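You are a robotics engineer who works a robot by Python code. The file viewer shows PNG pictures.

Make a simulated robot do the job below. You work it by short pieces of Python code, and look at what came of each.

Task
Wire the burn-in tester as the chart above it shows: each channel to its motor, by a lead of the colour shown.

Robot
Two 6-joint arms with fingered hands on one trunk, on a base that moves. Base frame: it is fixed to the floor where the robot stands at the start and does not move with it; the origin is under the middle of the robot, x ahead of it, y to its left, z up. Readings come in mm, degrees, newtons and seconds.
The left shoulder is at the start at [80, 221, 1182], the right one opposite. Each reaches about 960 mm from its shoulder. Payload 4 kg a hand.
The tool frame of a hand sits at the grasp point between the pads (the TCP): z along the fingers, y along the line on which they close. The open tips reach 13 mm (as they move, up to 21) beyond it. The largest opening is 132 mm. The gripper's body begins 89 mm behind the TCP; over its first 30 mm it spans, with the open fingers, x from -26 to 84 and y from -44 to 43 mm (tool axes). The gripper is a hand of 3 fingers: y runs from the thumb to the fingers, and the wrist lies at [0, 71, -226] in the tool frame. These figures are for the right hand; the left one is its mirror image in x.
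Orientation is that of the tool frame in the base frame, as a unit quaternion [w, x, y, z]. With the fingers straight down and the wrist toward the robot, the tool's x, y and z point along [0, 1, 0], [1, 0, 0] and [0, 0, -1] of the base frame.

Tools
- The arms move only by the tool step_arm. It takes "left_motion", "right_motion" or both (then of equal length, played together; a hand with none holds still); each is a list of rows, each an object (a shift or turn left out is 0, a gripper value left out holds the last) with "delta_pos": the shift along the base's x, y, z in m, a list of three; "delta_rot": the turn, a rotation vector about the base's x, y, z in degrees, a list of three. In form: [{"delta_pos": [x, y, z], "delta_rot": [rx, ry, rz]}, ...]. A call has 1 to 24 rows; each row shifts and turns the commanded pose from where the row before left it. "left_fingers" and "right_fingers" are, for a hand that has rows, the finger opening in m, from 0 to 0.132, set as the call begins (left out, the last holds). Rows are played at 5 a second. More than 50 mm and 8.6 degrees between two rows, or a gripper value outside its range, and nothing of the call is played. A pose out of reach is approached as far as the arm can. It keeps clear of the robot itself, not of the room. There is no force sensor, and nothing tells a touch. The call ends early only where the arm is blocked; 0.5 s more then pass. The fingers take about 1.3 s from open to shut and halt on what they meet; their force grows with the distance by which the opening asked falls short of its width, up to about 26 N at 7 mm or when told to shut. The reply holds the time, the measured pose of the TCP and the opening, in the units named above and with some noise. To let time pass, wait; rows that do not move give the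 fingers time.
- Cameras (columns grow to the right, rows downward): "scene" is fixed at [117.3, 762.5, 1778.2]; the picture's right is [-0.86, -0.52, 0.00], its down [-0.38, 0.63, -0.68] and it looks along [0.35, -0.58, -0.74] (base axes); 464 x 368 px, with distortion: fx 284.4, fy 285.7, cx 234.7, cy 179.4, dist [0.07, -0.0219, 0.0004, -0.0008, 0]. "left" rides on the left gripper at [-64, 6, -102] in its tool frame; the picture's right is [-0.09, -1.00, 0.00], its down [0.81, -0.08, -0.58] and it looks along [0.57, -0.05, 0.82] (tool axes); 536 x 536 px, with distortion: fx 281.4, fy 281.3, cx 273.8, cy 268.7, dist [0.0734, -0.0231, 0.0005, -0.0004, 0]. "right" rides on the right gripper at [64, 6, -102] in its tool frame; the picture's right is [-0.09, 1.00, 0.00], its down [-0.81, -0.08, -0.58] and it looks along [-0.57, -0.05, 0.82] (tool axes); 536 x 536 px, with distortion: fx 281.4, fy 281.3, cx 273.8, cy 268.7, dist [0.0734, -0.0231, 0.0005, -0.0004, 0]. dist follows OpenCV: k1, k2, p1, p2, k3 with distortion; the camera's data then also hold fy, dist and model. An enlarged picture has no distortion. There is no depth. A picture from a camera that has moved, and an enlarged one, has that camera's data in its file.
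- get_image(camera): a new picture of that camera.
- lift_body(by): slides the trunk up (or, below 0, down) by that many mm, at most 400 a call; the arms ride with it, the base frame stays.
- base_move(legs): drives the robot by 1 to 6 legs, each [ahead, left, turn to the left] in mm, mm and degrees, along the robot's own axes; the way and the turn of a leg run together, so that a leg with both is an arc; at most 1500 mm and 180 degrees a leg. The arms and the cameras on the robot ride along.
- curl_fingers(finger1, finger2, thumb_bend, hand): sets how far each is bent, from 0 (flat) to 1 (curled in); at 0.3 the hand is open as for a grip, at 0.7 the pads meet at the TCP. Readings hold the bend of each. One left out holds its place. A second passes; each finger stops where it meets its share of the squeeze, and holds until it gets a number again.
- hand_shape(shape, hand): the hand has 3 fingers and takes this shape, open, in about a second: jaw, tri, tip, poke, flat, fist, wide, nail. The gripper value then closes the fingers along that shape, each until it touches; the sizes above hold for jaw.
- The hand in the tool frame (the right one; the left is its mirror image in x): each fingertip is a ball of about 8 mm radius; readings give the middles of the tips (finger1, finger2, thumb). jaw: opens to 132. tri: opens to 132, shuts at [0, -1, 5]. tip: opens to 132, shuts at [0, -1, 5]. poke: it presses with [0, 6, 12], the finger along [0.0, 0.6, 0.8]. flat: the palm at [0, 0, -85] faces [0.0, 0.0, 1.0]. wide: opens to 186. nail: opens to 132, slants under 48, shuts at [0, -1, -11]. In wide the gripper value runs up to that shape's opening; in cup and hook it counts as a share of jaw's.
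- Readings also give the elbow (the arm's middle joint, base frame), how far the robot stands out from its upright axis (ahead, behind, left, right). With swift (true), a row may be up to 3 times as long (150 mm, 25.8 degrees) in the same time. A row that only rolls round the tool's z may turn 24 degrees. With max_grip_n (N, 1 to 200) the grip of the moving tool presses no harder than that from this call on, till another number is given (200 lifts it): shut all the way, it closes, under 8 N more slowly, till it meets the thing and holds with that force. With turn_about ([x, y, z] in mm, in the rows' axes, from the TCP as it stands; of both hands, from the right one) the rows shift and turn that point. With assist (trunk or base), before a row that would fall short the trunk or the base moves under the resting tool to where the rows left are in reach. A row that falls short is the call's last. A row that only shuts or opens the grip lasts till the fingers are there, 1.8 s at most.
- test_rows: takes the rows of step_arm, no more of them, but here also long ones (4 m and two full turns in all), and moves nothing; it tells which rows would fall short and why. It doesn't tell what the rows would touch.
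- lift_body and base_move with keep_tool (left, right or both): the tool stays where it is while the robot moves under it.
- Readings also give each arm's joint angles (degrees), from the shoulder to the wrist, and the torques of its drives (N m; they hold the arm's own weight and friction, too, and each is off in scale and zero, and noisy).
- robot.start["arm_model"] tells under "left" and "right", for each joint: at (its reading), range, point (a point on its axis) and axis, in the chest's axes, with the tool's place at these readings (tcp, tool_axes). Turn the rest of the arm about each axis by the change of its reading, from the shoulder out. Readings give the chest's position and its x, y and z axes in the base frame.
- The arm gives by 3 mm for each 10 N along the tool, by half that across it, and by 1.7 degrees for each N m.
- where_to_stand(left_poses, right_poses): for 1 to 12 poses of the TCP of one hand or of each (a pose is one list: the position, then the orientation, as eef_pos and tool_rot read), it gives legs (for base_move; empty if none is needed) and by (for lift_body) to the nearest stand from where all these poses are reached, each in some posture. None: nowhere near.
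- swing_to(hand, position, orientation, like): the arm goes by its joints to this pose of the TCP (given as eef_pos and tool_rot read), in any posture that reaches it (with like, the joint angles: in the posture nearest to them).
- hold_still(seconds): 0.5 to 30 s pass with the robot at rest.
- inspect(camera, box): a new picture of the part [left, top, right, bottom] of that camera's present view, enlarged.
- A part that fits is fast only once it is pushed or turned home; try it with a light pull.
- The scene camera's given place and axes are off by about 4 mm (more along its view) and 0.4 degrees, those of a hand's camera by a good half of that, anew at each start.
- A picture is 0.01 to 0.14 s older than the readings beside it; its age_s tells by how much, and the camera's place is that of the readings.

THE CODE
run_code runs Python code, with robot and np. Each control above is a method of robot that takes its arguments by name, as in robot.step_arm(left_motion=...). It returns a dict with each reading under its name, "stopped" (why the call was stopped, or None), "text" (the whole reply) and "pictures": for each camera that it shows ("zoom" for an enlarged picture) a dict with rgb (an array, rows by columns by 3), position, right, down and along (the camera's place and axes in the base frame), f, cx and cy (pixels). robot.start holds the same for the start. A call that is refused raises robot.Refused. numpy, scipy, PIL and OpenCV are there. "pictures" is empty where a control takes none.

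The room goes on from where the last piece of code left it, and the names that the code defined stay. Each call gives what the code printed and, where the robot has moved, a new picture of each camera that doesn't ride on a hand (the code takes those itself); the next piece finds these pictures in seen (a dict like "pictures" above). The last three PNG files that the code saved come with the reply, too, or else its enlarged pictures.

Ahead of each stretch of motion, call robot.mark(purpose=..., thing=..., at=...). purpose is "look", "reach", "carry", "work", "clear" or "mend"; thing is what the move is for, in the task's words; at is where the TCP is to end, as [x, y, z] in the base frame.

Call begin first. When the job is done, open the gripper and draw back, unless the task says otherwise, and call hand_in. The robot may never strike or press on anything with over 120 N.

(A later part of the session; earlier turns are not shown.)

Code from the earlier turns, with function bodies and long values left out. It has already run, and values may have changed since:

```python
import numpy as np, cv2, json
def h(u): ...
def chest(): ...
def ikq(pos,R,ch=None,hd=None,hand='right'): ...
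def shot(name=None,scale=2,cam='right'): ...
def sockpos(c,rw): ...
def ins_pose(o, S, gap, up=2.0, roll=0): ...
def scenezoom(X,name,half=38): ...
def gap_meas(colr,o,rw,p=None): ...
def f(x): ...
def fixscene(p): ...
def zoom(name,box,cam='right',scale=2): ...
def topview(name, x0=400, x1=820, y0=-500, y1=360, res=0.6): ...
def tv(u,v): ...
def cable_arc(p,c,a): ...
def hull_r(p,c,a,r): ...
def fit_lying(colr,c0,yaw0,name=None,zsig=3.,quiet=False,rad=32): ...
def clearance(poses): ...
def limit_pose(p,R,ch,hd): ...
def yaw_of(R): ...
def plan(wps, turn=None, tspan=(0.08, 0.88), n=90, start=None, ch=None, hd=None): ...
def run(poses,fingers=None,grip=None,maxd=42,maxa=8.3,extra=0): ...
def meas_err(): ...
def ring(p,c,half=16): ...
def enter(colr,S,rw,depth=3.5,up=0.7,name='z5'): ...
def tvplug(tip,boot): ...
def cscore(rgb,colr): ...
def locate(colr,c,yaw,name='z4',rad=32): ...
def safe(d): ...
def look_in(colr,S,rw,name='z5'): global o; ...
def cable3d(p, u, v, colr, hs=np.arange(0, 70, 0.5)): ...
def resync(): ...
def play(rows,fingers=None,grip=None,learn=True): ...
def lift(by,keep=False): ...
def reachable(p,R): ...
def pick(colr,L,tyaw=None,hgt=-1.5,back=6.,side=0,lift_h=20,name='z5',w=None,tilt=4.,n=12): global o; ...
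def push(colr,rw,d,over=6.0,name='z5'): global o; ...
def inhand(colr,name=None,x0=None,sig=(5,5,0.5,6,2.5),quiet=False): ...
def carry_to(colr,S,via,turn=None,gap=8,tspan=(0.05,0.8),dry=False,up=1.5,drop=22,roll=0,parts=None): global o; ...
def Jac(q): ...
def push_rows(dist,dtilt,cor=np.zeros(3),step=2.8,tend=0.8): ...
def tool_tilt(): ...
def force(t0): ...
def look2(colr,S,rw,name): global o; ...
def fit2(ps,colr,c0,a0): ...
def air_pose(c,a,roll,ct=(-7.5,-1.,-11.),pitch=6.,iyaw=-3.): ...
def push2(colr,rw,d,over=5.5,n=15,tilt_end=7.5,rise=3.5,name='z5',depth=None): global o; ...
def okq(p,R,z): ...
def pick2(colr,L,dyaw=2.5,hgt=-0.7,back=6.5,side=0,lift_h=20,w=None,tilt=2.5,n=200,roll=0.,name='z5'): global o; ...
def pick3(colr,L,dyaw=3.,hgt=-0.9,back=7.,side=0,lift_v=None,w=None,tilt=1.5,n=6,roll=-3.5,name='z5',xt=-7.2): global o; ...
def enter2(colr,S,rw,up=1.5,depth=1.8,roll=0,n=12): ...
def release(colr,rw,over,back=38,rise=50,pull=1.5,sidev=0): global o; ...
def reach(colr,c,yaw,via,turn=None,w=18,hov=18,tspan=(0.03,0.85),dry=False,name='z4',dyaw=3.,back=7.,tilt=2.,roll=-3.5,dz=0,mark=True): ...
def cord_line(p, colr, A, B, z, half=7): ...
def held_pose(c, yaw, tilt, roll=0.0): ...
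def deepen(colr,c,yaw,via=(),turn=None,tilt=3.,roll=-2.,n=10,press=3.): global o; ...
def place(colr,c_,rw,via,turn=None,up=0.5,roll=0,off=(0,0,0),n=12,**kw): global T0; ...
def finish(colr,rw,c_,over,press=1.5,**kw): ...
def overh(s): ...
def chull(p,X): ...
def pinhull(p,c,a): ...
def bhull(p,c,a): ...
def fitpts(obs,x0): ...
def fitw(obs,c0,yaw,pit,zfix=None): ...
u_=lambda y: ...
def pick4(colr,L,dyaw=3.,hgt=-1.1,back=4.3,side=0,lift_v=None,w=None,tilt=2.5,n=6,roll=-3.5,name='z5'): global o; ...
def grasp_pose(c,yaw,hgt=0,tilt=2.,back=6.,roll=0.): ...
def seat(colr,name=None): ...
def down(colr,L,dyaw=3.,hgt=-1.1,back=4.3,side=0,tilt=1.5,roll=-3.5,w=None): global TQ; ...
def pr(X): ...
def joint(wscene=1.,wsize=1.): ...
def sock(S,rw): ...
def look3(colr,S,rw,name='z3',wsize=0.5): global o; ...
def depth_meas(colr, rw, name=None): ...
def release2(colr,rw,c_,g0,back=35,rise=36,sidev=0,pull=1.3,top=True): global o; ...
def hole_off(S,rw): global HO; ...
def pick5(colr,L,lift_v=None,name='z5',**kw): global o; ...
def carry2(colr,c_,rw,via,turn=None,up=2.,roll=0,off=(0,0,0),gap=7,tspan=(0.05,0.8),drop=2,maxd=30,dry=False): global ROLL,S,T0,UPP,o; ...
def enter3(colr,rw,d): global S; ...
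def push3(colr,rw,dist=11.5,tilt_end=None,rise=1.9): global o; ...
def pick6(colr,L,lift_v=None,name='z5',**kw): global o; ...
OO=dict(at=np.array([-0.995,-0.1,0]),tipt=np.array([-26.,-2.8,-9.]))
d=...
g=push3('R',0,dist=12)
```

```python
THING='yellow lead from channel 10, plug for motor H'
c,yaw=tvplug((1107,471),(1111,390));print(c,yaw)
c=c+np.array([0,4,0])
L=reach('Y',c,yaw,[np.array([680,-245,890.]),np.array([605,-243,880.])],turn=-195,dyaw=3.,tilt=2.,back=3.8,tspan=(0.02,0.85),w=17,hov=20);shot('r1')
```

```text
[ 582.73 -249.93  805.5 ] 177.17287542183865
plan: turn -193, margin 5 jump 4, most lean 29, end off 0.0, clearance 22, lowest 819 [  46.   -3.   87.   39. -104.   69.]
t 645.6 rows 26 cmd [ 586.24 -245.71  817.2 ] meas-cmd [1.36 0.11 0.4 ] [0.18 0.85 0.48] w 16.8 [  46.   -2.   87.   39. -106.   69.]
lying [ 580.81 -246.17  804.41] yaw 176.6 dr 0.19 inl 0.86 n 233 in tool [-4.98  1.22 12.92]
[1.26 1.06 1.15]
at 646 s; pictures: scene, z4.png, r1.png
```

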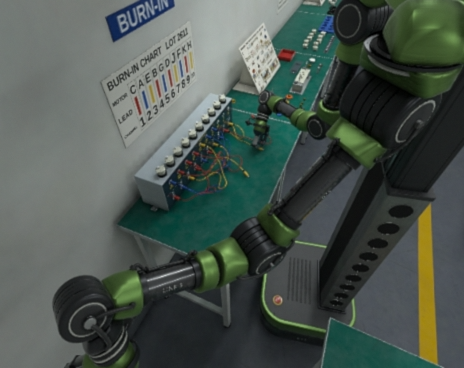

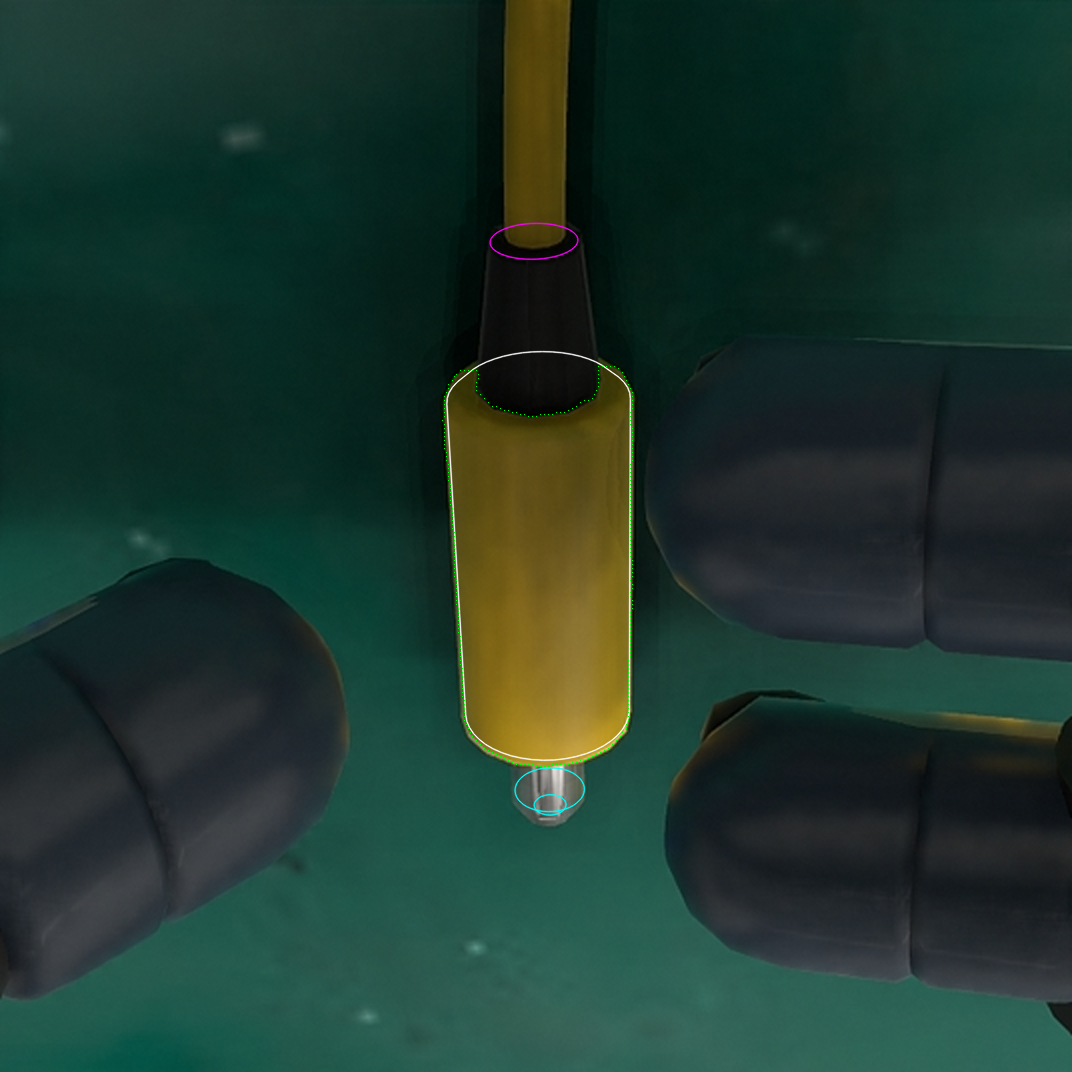

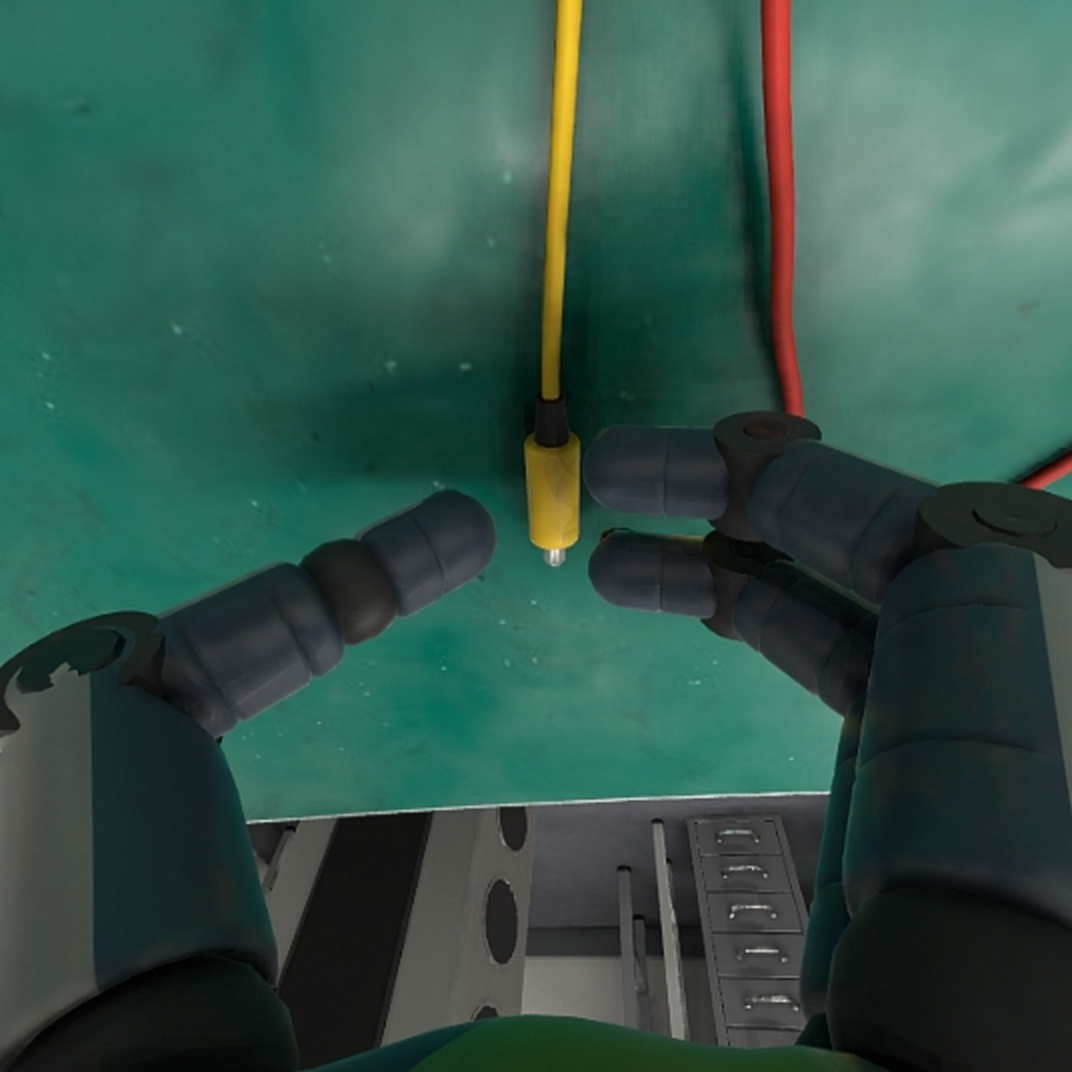

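```python
pick6('Y',L,back=3.8,tilt=2.,hgt=-1.5);
```

```text
shift [-0.2 -0.1  0. ] err [ 0.84  1.28 -0.02]
down: z 797.3 [ 1.58 -0.62  1.58]
force fwd -0.5 along 1.8 up -7.9, moment about left 0.17
t 648.2 w 7.7 [[12.0, 10.9, -13.1], [-11.5, 10.2, -10.2], [0.0, -13.6, -13.1]] meas-cmd [ 1.73 -0.25  1.3 ]
seat: thumb 463.0 finger 611.4 gap 148.4 | front 911.1 junction 511.7 length 399.4 w 7.7
seat: thumb 513.8 finger 610.0 gap 96.2 | front 927.8 junction 516.9 length 410.9 w 7.5
in hand [-4.51 -0.86 -9.23 -6.09 -0.86] tip [-26.39  -3.19  -9.56] inl 0.77 n 123
at 649 s; pictures: scene, z3.png, z5.png
```

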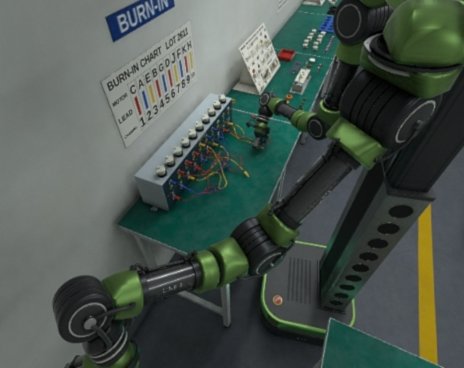

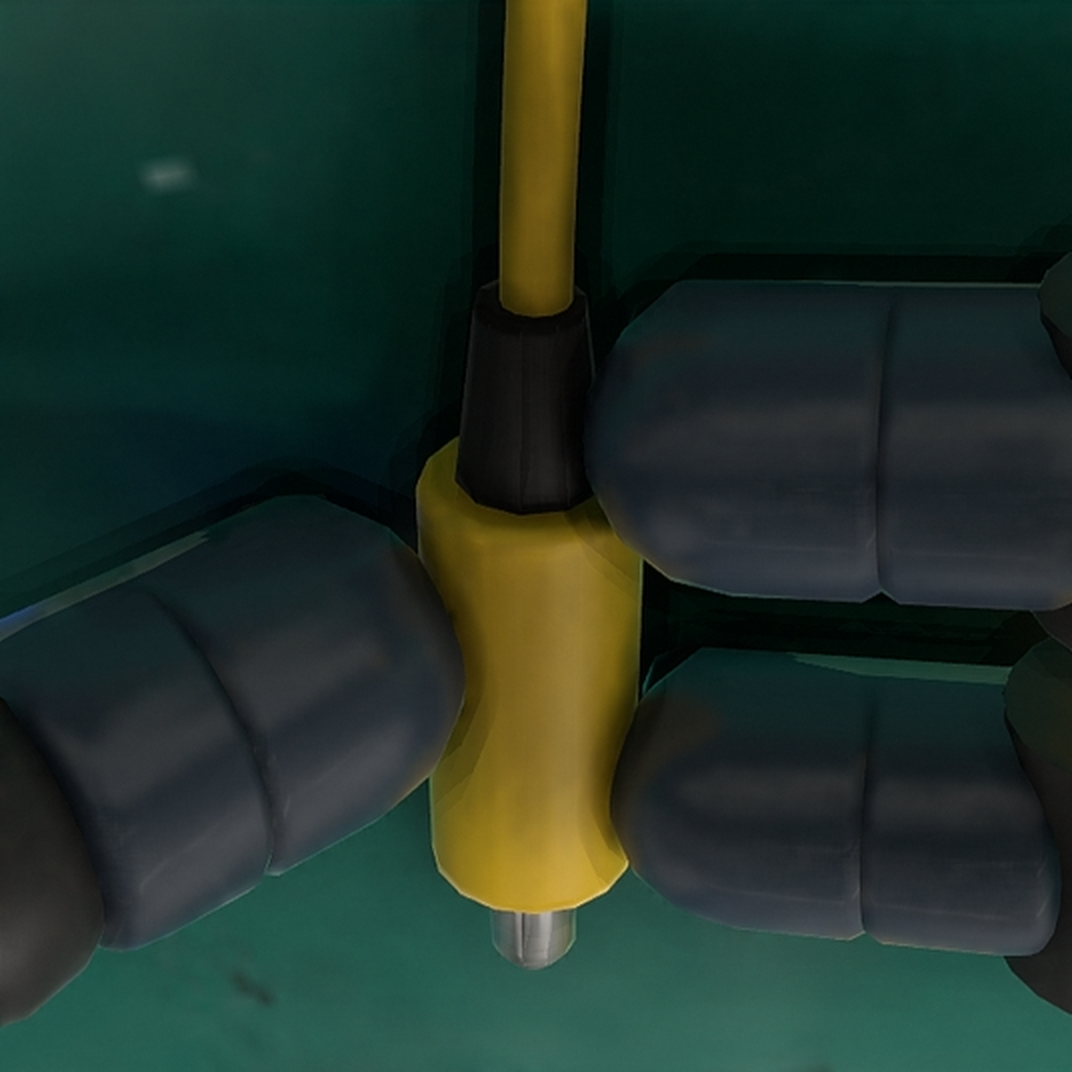

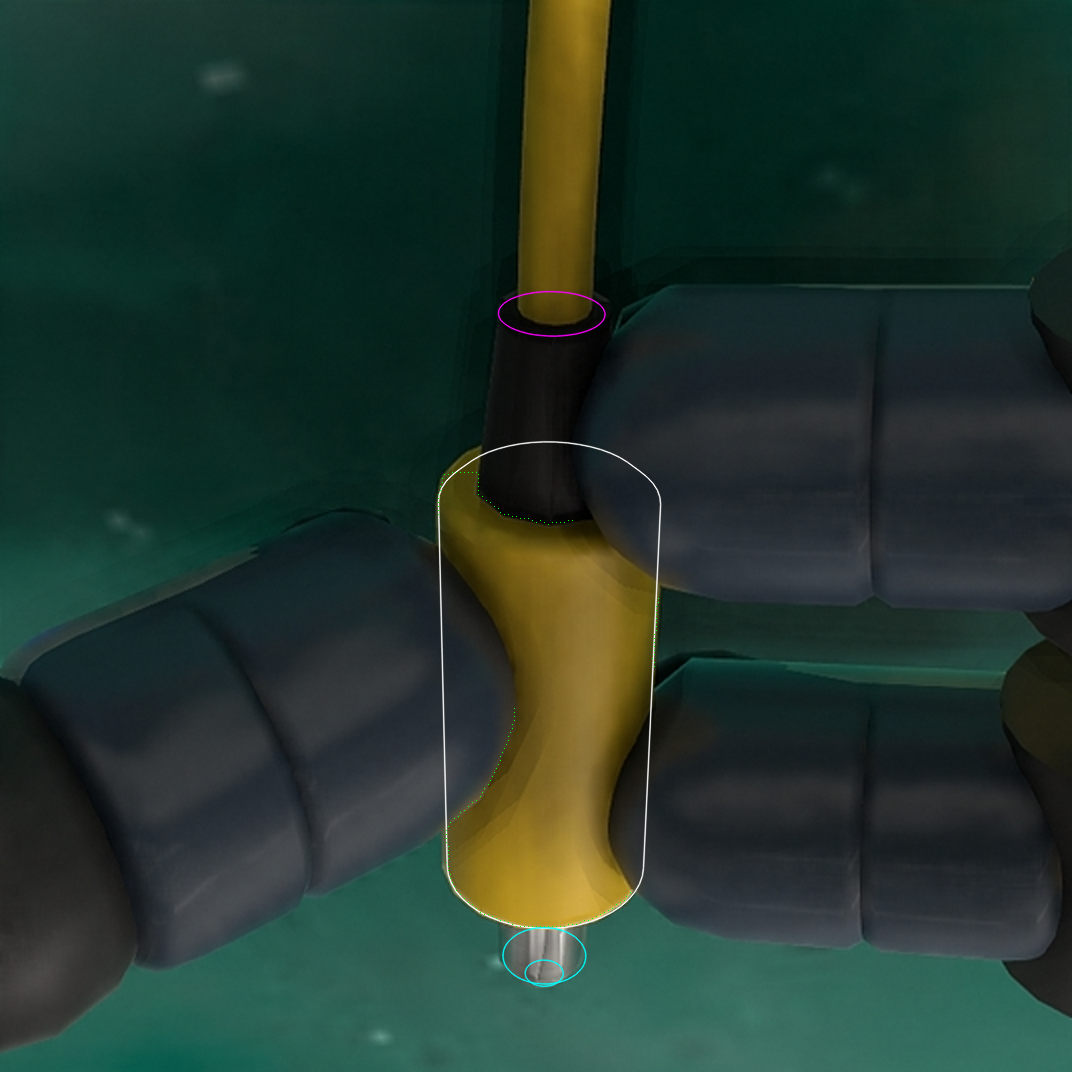

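```python
via=[np.array([590,-252,850.]),np.array([628,-236,888.]),np.array([690,-200,924.])]
ps=carry2('Y',8,1,via,turn=195,up=2.,roll=-1,off=(1.5,-0.3,0),drop=2,tspan=(0.02,0.8),dry=True)
print([round(np.degrees(np.arccos(-R[2,2]))) for p,R in ps[::6]])
d=carry2('Y',8,1,via,turn=195,up=2.,roll=-1,off=(1.5,-0.3,0),drop=2,tspan=(0.02,0.8));shot('r1')
```

```text
plan: turn 194, margin 5 jump 4, most lean 28, end off 0.0, clearance 11, lowest 811 [  13.   13.   88.  -41.  -93. -101.]
[4, 4, 4, 13, 21, 27, 27, 22, 15, 7, 2, 2, 2, 2, 2]
plan: turn 194, margin 5 jump 4, most lean 28, end off 0.0, clearance 11, lowest 811 [  13.   13.   88.  -41.  -93. -101.]
in hand [-4.25 -1.09 -9.13 -6.78  0.81] tip [-26.1   -3.69  -8.82] inl 0.77 n 126
t 656.6 rows 30 [ 758.93 -186.17  926.31] err [ 2.05 -0.18 -0.5 ] [  13.   14.   87.  -41.  -92. -100.]
seat: thumb 491.2 finger 592.3 gap 101.0 | front 913.5 junction 520.4 length 393.0 w 6.3
hole offset [-0.22 -0.57] r 3.48 ring 9.54 True
hand [-3.99 -1.25 -9.01 -6.28  2.38] | socket by size fwd -2.22 n 532 | tip rel socket: fwd -5.25 along 0.63 up -0.82 axis yaw/pitch 7.3 -1.2
at 657 s; pictures: scene, z2.png, r1.png
```

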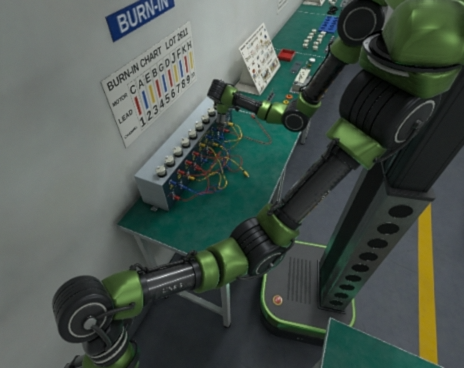

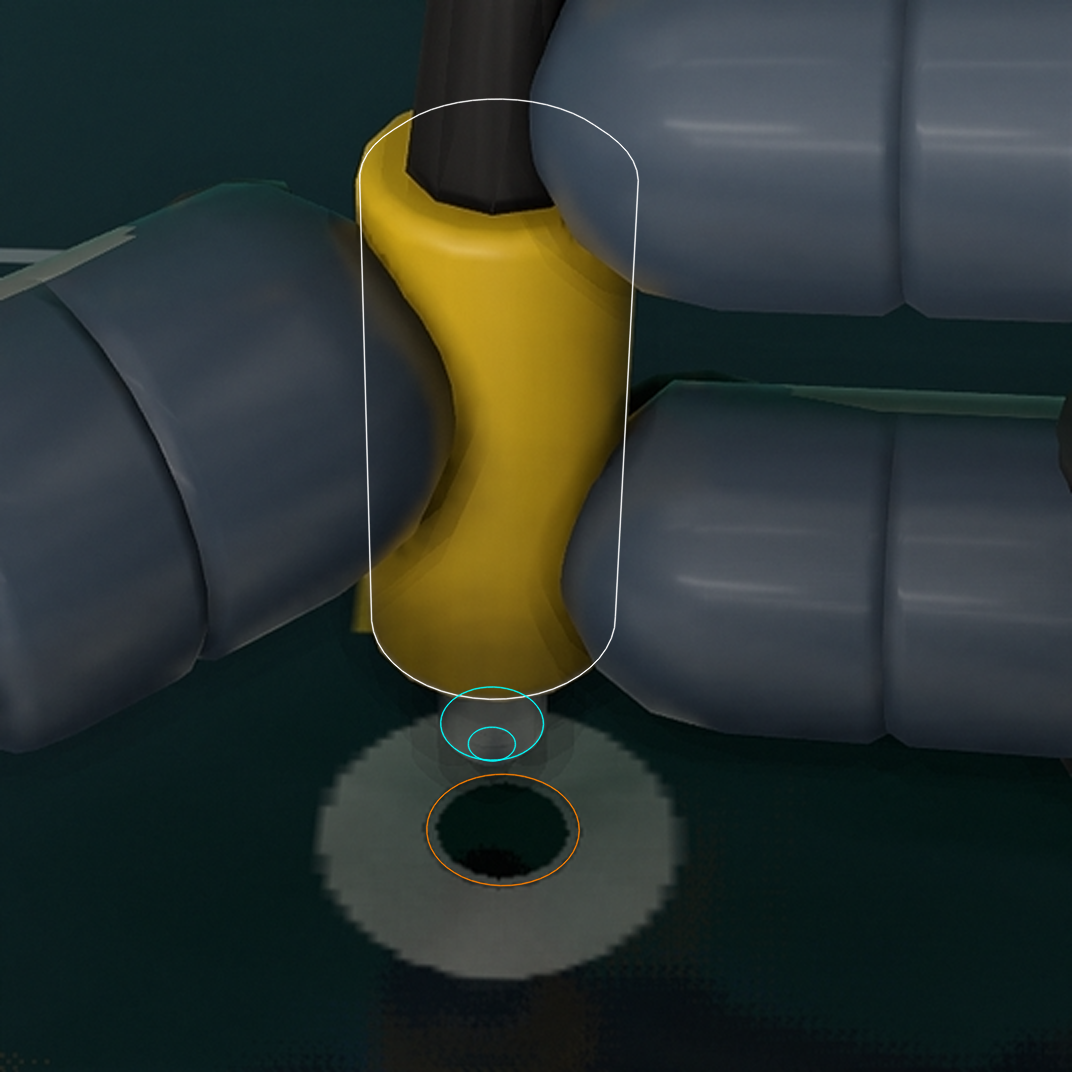

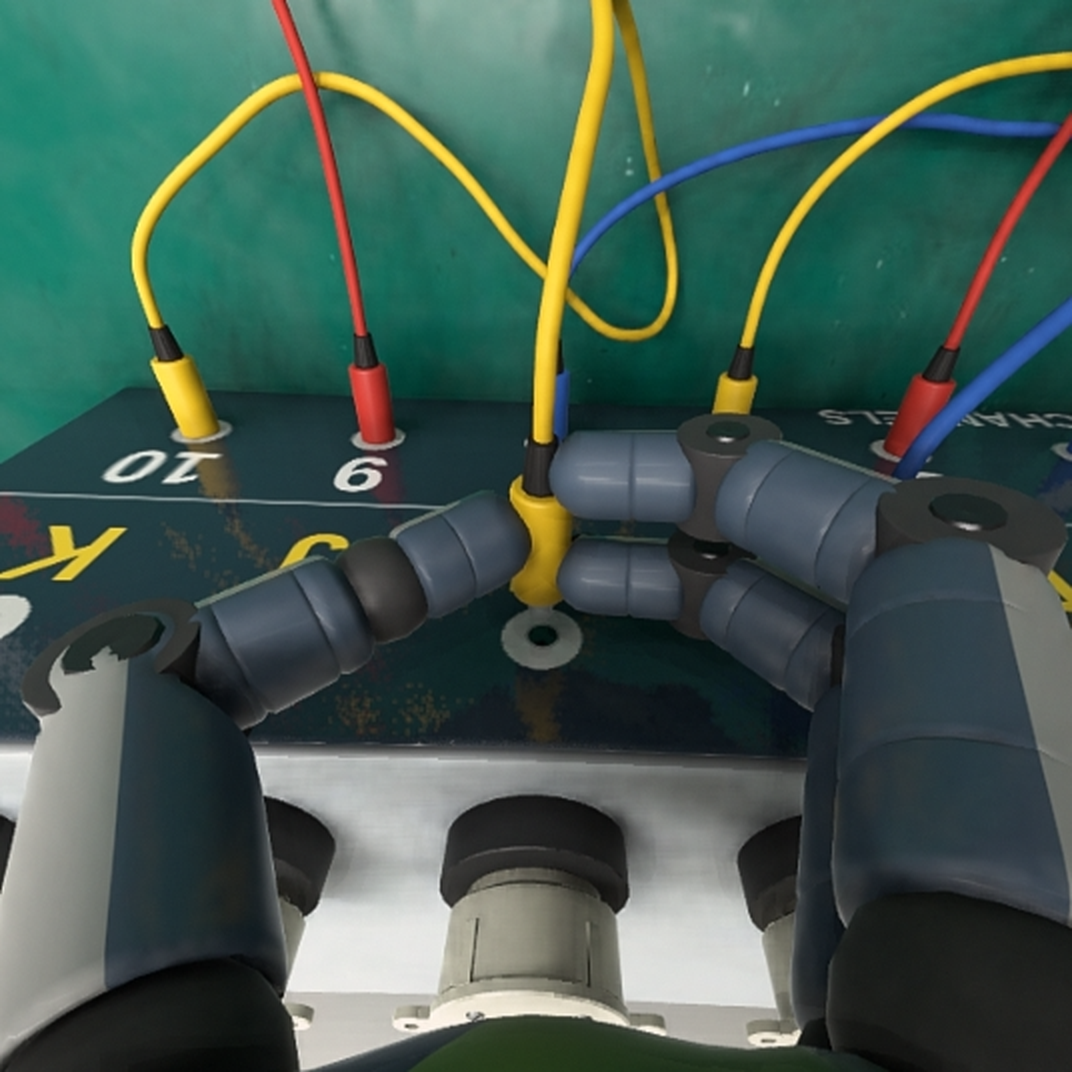

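```python
s=enter3('Y',1,d)
```

```text
hand [-3.89 -1.3  -9.11 -6.23  2.71] | socket by size fwd 0.28 n 434 | tip rel socket: fwd -2.24 along -0.13 up -0.17 axis yaw/pitch 7.6 1.7
seat: thumb 487.4 finger 590.5 gap 103.1 | front 913.4 junction 518.5 length 395.0 w 6.3
force fwd 9.6 along -1.0 up -3.2, moment about left 1.39
at 659 s; pictures: scene, z3.png, z4.png
```

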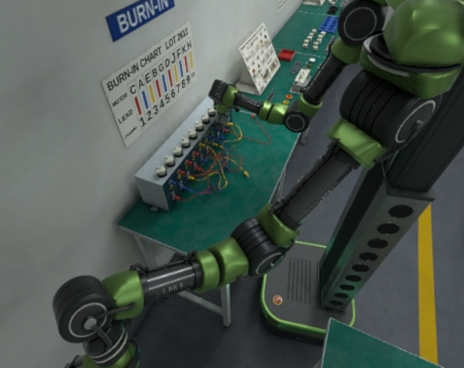

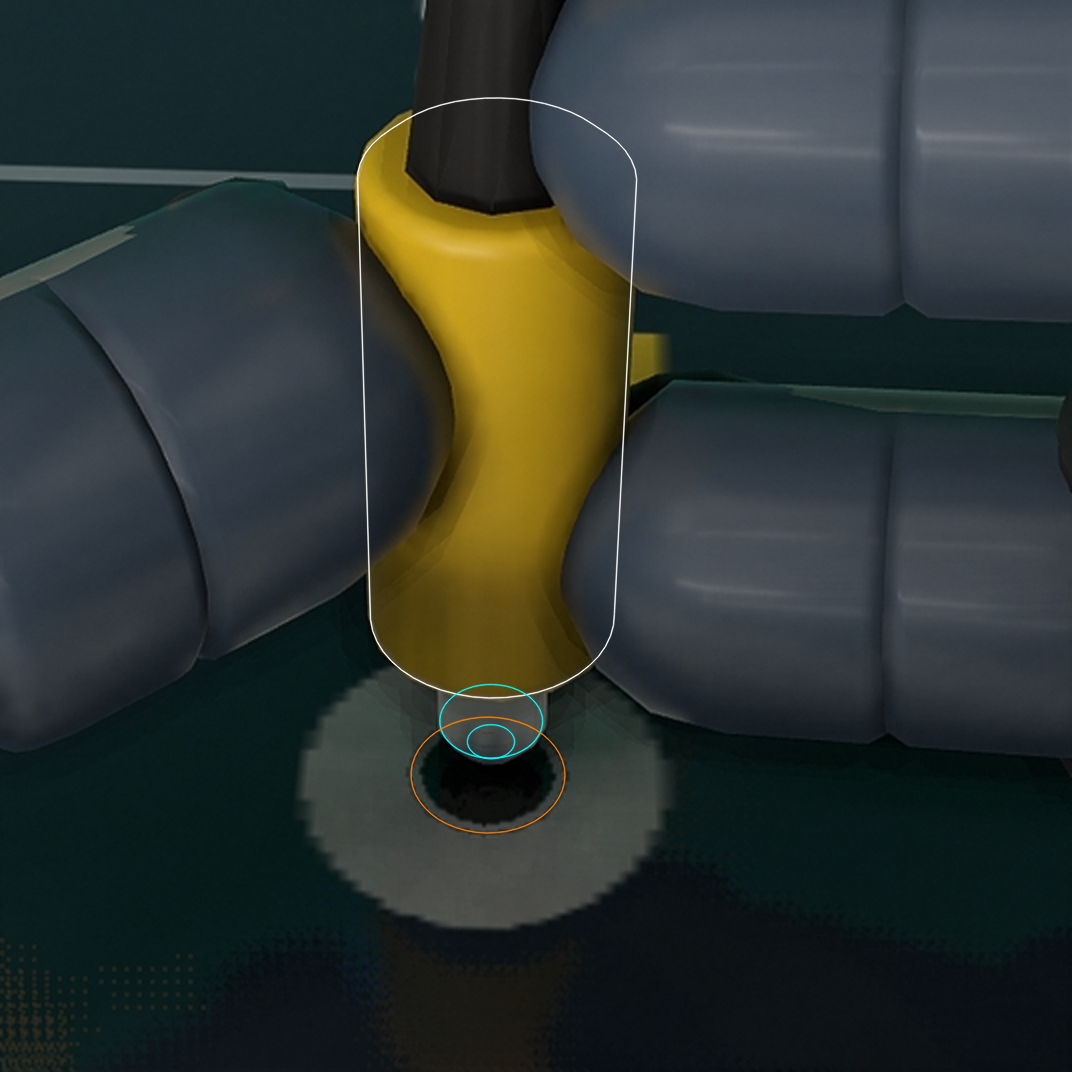

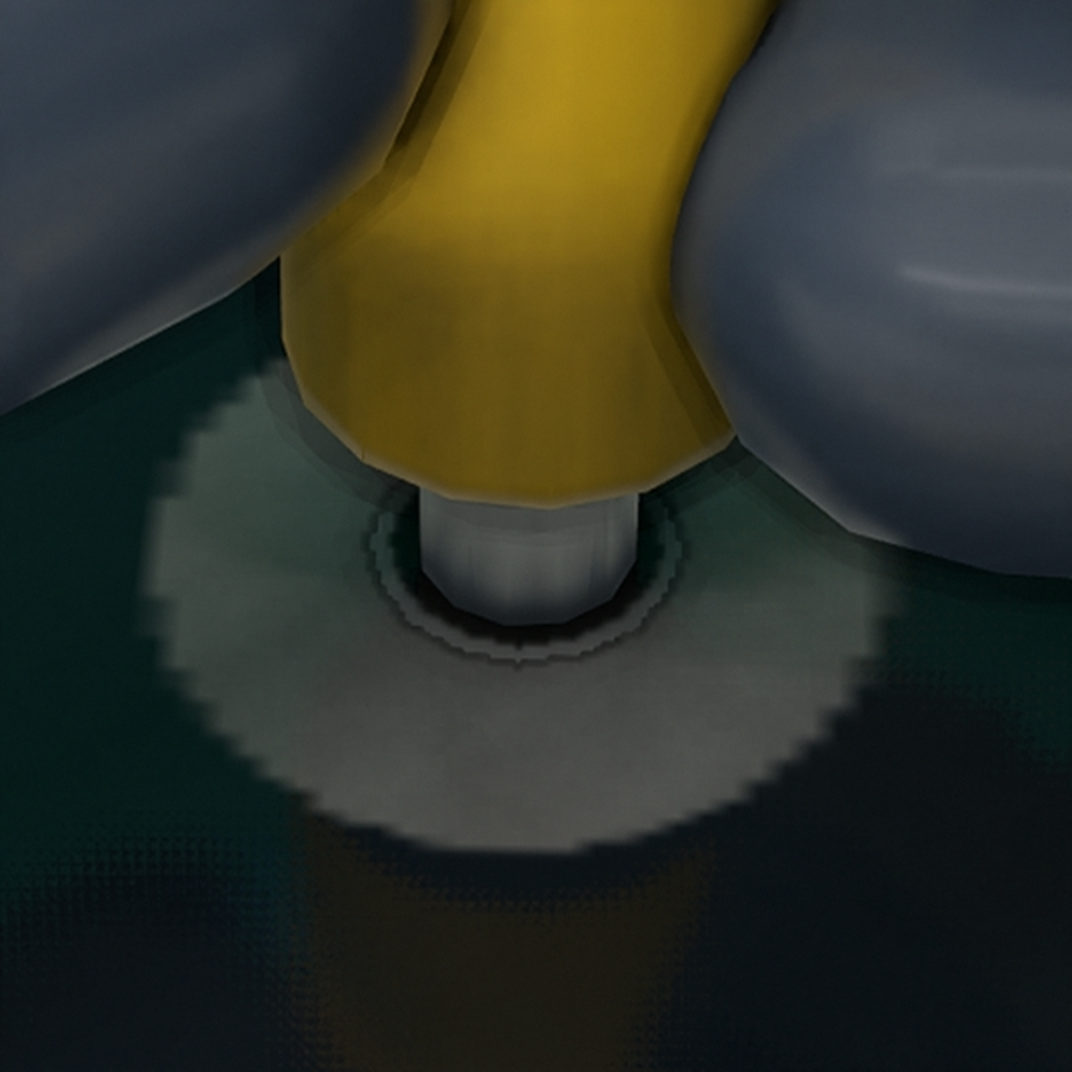

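```python
print(tool_tilt());g=push3('Y',1,dist=12.5)
```

```text
4.377057332407055
lag 4.3
force fwd 20.7 along 0.1 up 0.2, moment about left 2.21
seat: thumb 488.2 finger 588.2 gap 99.9 | front 900.7 junction 514.0 length 386.7 w 6.3
in hand [-3.2  -1.35 -9.02 -6.24  4.05] tip [-25.01  -3.74  -7.47] inl 0.66 n 104
gap 0.20 (edge -0.10, contrast 4.23)
at 660 s; pictures: scene, z5.png
```

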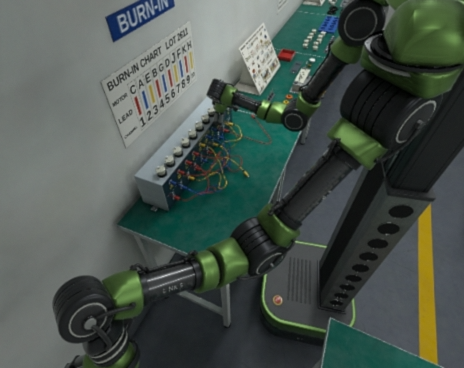

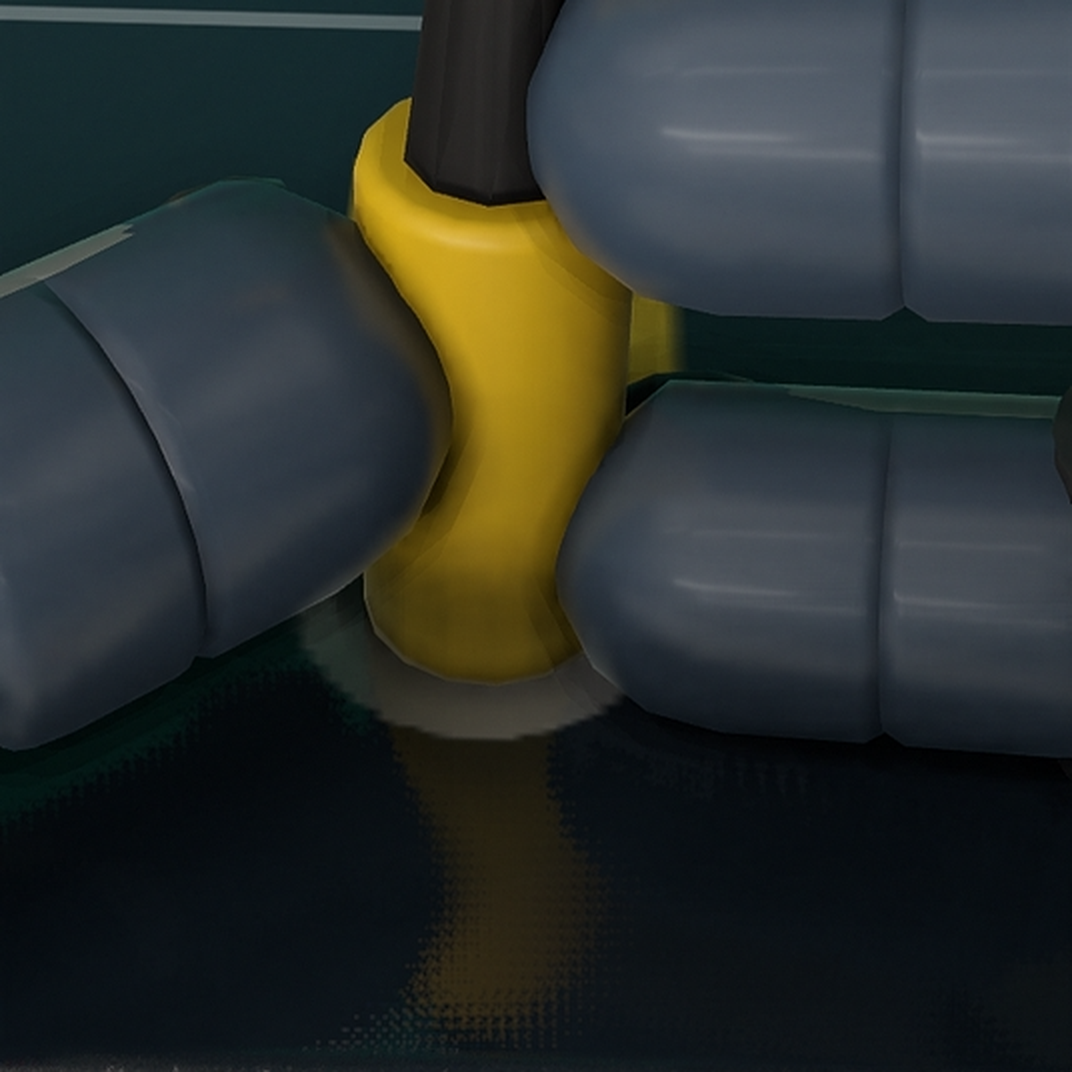

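```python
release2('Y',1,8,g,back=36,rise=36,sidev=10,pull=2.6);shot('r1')
```

```text
force fwd 0.9 along -1.5 up 0.8, moment about left 0.65
gap 0.15 (edge 0.05, contrast 4.22)
t 663.7 cmd [ 738.01 -198.83  963.84] meas-cmd [0.19 2.63 0.56] [ 0.02 -0.33  0.5 ] w 21.8
at 664 s; pictures: scene, z5.png, top.png, r1.png
```

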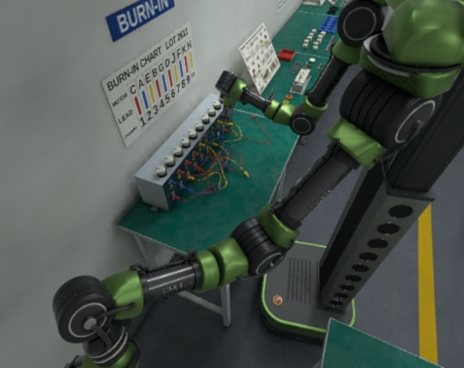

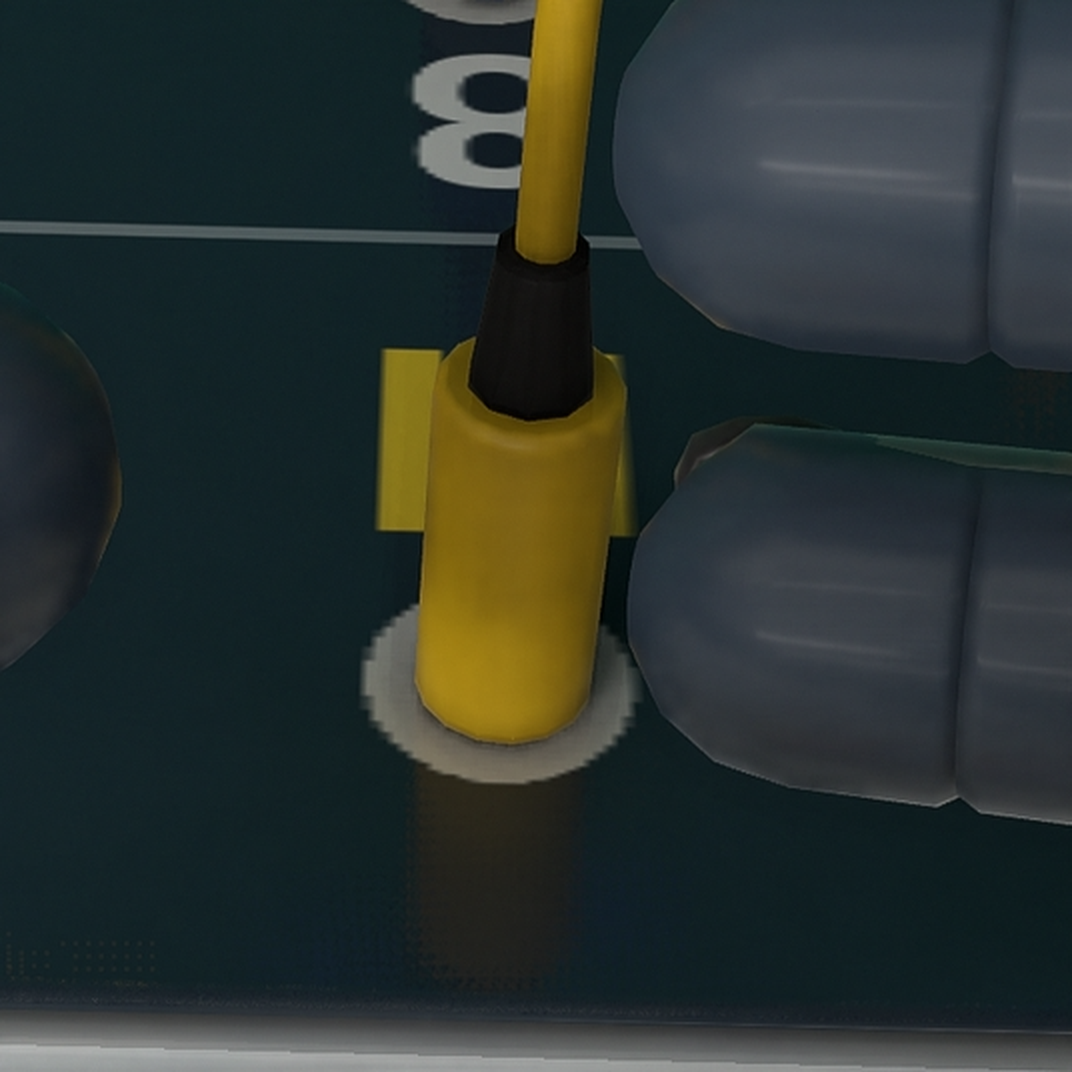

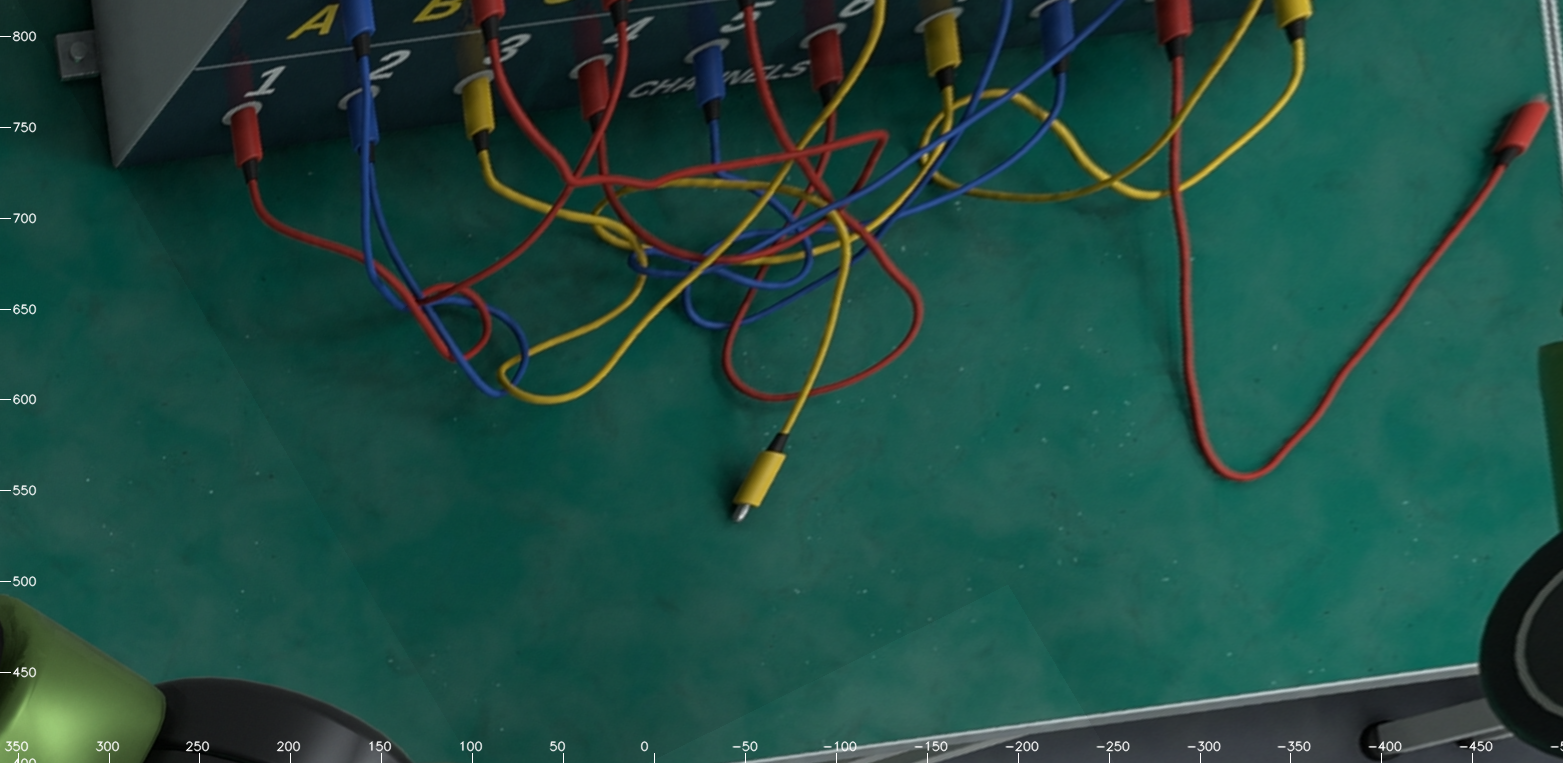

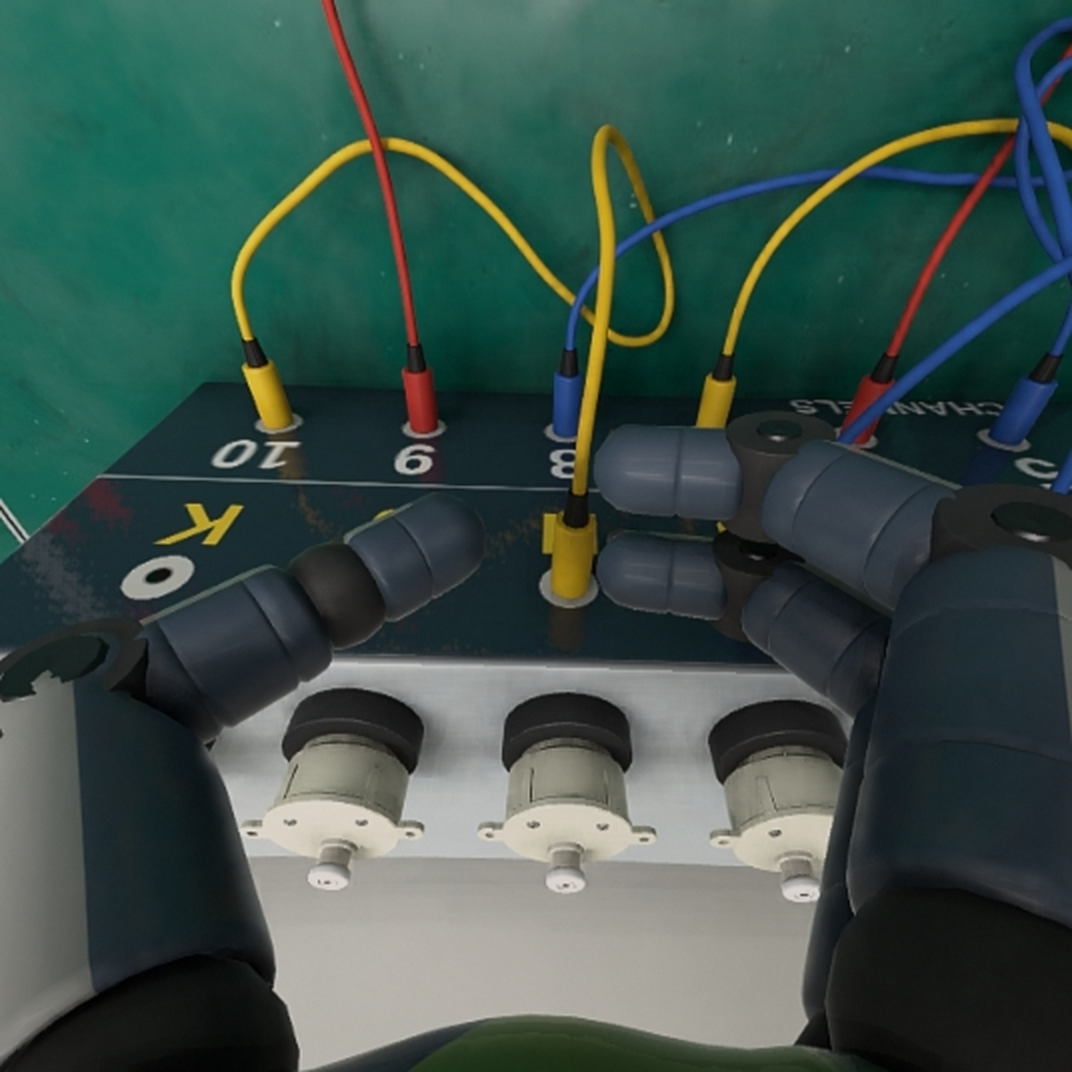

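```python
THING='red lead from channel 9, plug for motor K'
c,yaw=tvplug((1545,95),(1502,166));print(c,yaw)
c=c+np.array([-2,5,0]);ch0,hd0=chest()
gp,gR=grasp_pose(c,yaw+3,-1.5,2,3.8,roll=-3.5);print(okq(gp,gR,ch0[2]))
L=reach('R',c,yaw,[np.array([735,-300,950.]),np.array([738,-440,880.])],dyaw=3.,tilt=2.,back=3.8,tspan=(0.1,0.85),w=18,hov=20);shot('r1')
```

```text
[ 748.65 -478.18  805.5 ] -31.20051460398076
   --   
plan: turn -42, margin 20 jump 2, most lean 5, end off 0.0, clearance 26, lowest 819 [ 44.  35.  34. -45. -77. -70.]
Traceback (most recent call last):
  File "code307", line 5, in <module>
    L=reach('R',c,yaw,[np.array([735,-300,950.]),np.array([738,-440,880.])],dyaw=3.,tilt=2.,back=3.8,tspan=(0.1,0.85),w=18,hov=20);shot('r1')
  File "code142", line 6, in reach
    if dz>=0: assert reachable(gp-UP*(hov+3),gR),'grasp out of reach'
                     ~~~~~~~~~^^^^^^^^^^^^^^^^^^
AssertionError: grasp out of reach
at 664 s; pictures: none, as the robot has not moved
```

```python
ZS=list(range(1370,1490,15));print(ZS)
print('R4b',[okq(gp,gR,z) for z in ZS])
for col,rw in ((10,1),(9,1)):
  for gap in (20,-14):
    pp,pR=ins_pose(OO,sockpos(col,rw),gap,up=2.,roll=0);print(col,rw,gap,[okq(pp,pR,z) for z in ZS])
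for yy in (145,150,155,160):
    g2,R2_=grasp_pose(np.array([555,-53,805.5]),yy+3,-1.1,2,4,roll=-3.5);ch=ch0.copy();ch[2]=1430;q=ikq(g2,R2_,ch,hd0);print('Y2a',yy,[okq(g2,R2_,z) for z in ZS],q.round(0))
scenezoom(np.array([560,-57,805.]),'z1',half=10)
```

```text
[1370, 1385, 1400, 1415, 1430, 1445, 1460, 1475]
R4b [' 62/ -92 ', ' 59/ -90 ', ' 55/ -88 ', ' 51/ -85 ', ' 47/ -83 ', ' 41/ -80 ', ' 35/ -77!', ' 25/ -73!']
10 1 20 ['100/ -97 ', ' 98/ -95 ', ' 97/ -94 ', ' 95/ -92 ', ' 93/ -90 ', ' 91/ -88 ', ' 89/ -86 ', ' 87/ -84 ']
10 1 -14 [' 93/ -96 ', ' 91/ -94 ', ' 90/ -92 ', ' 88/ -90 ', ' 86/ -89 ', ' 84/ -87 ', ' 82/ -85 ', ' 80/ -83 ']
9 1 20 ['103/-102 ', '101/-100 ', ' 99/ -98 ', ' 98/ -97 ', ' 96/ -95 ', ' 94/ -93 ', ' 92/ -91 ', ' 90/ -89 ']
9 1 -14 [' 95/-101 ', ' 94/ -99 ', ' 92/ -97 ', ' 91/ -95 ', ' 89/ -93 ', ' 87/ -92 ', ' 85/ -90 ', ' 83/ -88 ']
Y2a 145 ['118/ -71 ', '116/ -68 ', '113/ -66 ', '110/ -64 ', '108/ -62 ', '105/ -60 ', '102/ -59 ', ' 99/ -57 '] [ 10. -19. 108.  36. -62. 124.]
Y2a 150 ['117/ -74 ', '115/ -72 ', '112/ -70 ', '110/ -68 ', '107/ -66 ', '104/ -64 ', '101/ -62 ', ' 98/ -60 '] [ 11. -18. 107.  38. -66. 119.]
Y2a 155 ['116/ -78 ', '114/ -76 ', '111/ -74 ', '109/ -72 ', '106/ -70 ', '103/ -68 ', '100/ -66 ', ' 97/ -64 '] [ 12. -17. 106.  40. -70. 114.]
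Y2a 160 ['116/ -81 ', '113/ -79 ', '111/ -77 ', '108/ -76 ', '105/ -74 ', '103/ -72 ', '100/ -70 ', ' 97/ -68 '] [ 12. -16. 105.  41. -74. 110.]
at 664 s; pictures: z1.png
```

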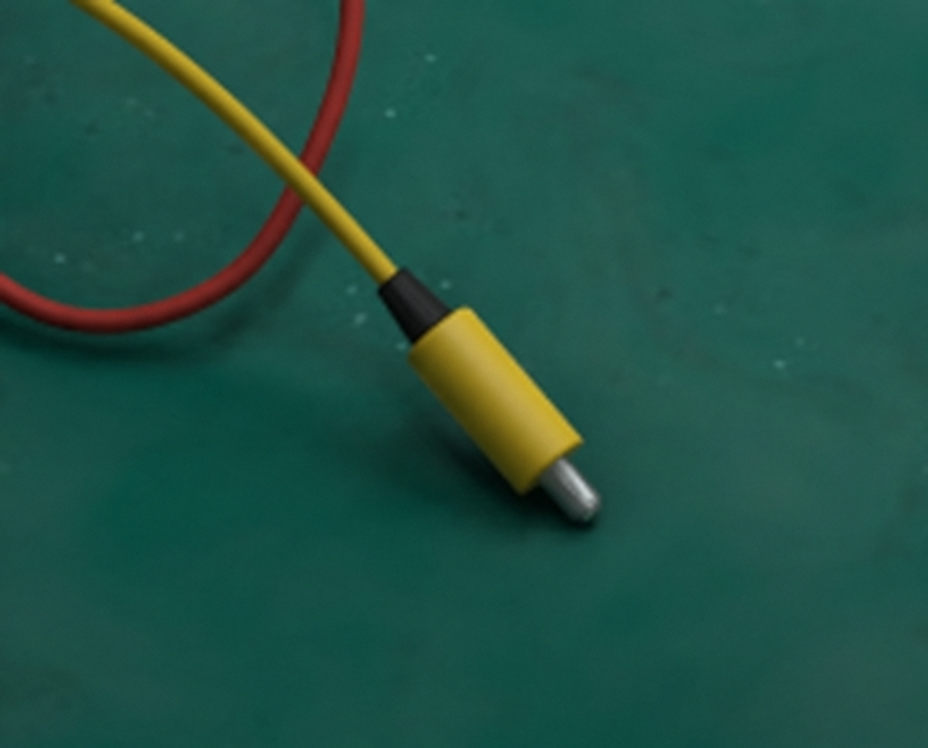

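```python
L=reach('R',c,yaw,[np.array([735,-300,955.]),np.array([738,-435,912.])],dyaw=3.,tilt=2.,back=3.8,tspan=(0.1,0.9),w=18,hov=20,dz=-55);shot('r1')
```

```text
plan: turn -42, margin 20 jump 1, most lean 5, end off 0.0, clearance 26, lowest 874 [ 44.  29.  53. -44. -86. -80.]
t 666.6 rows 8 cmd [ 743.46 -471.71  872.2 ] meas-cmd [ 0.94 -0.19  0.4 ] [-0.56 -0.25  0.83] w 17.8 [ 44.  28.  55. -44. -86. -80.]
lift: chest [  1.    1.3 -55.4] tcp [  0.2  -0.7 -52.8]
err [ 1.97 -0.68  1.91]
lying [ 745.65 -471.58  803.61] yaw -29.3 dr 0.09 inl 0.82 n 227 in tool [-1.4   1.97 13.55]
[ 1.97 -0.68  1.91]
at 668 s; pictures: scene, z4.png, r1.png
```

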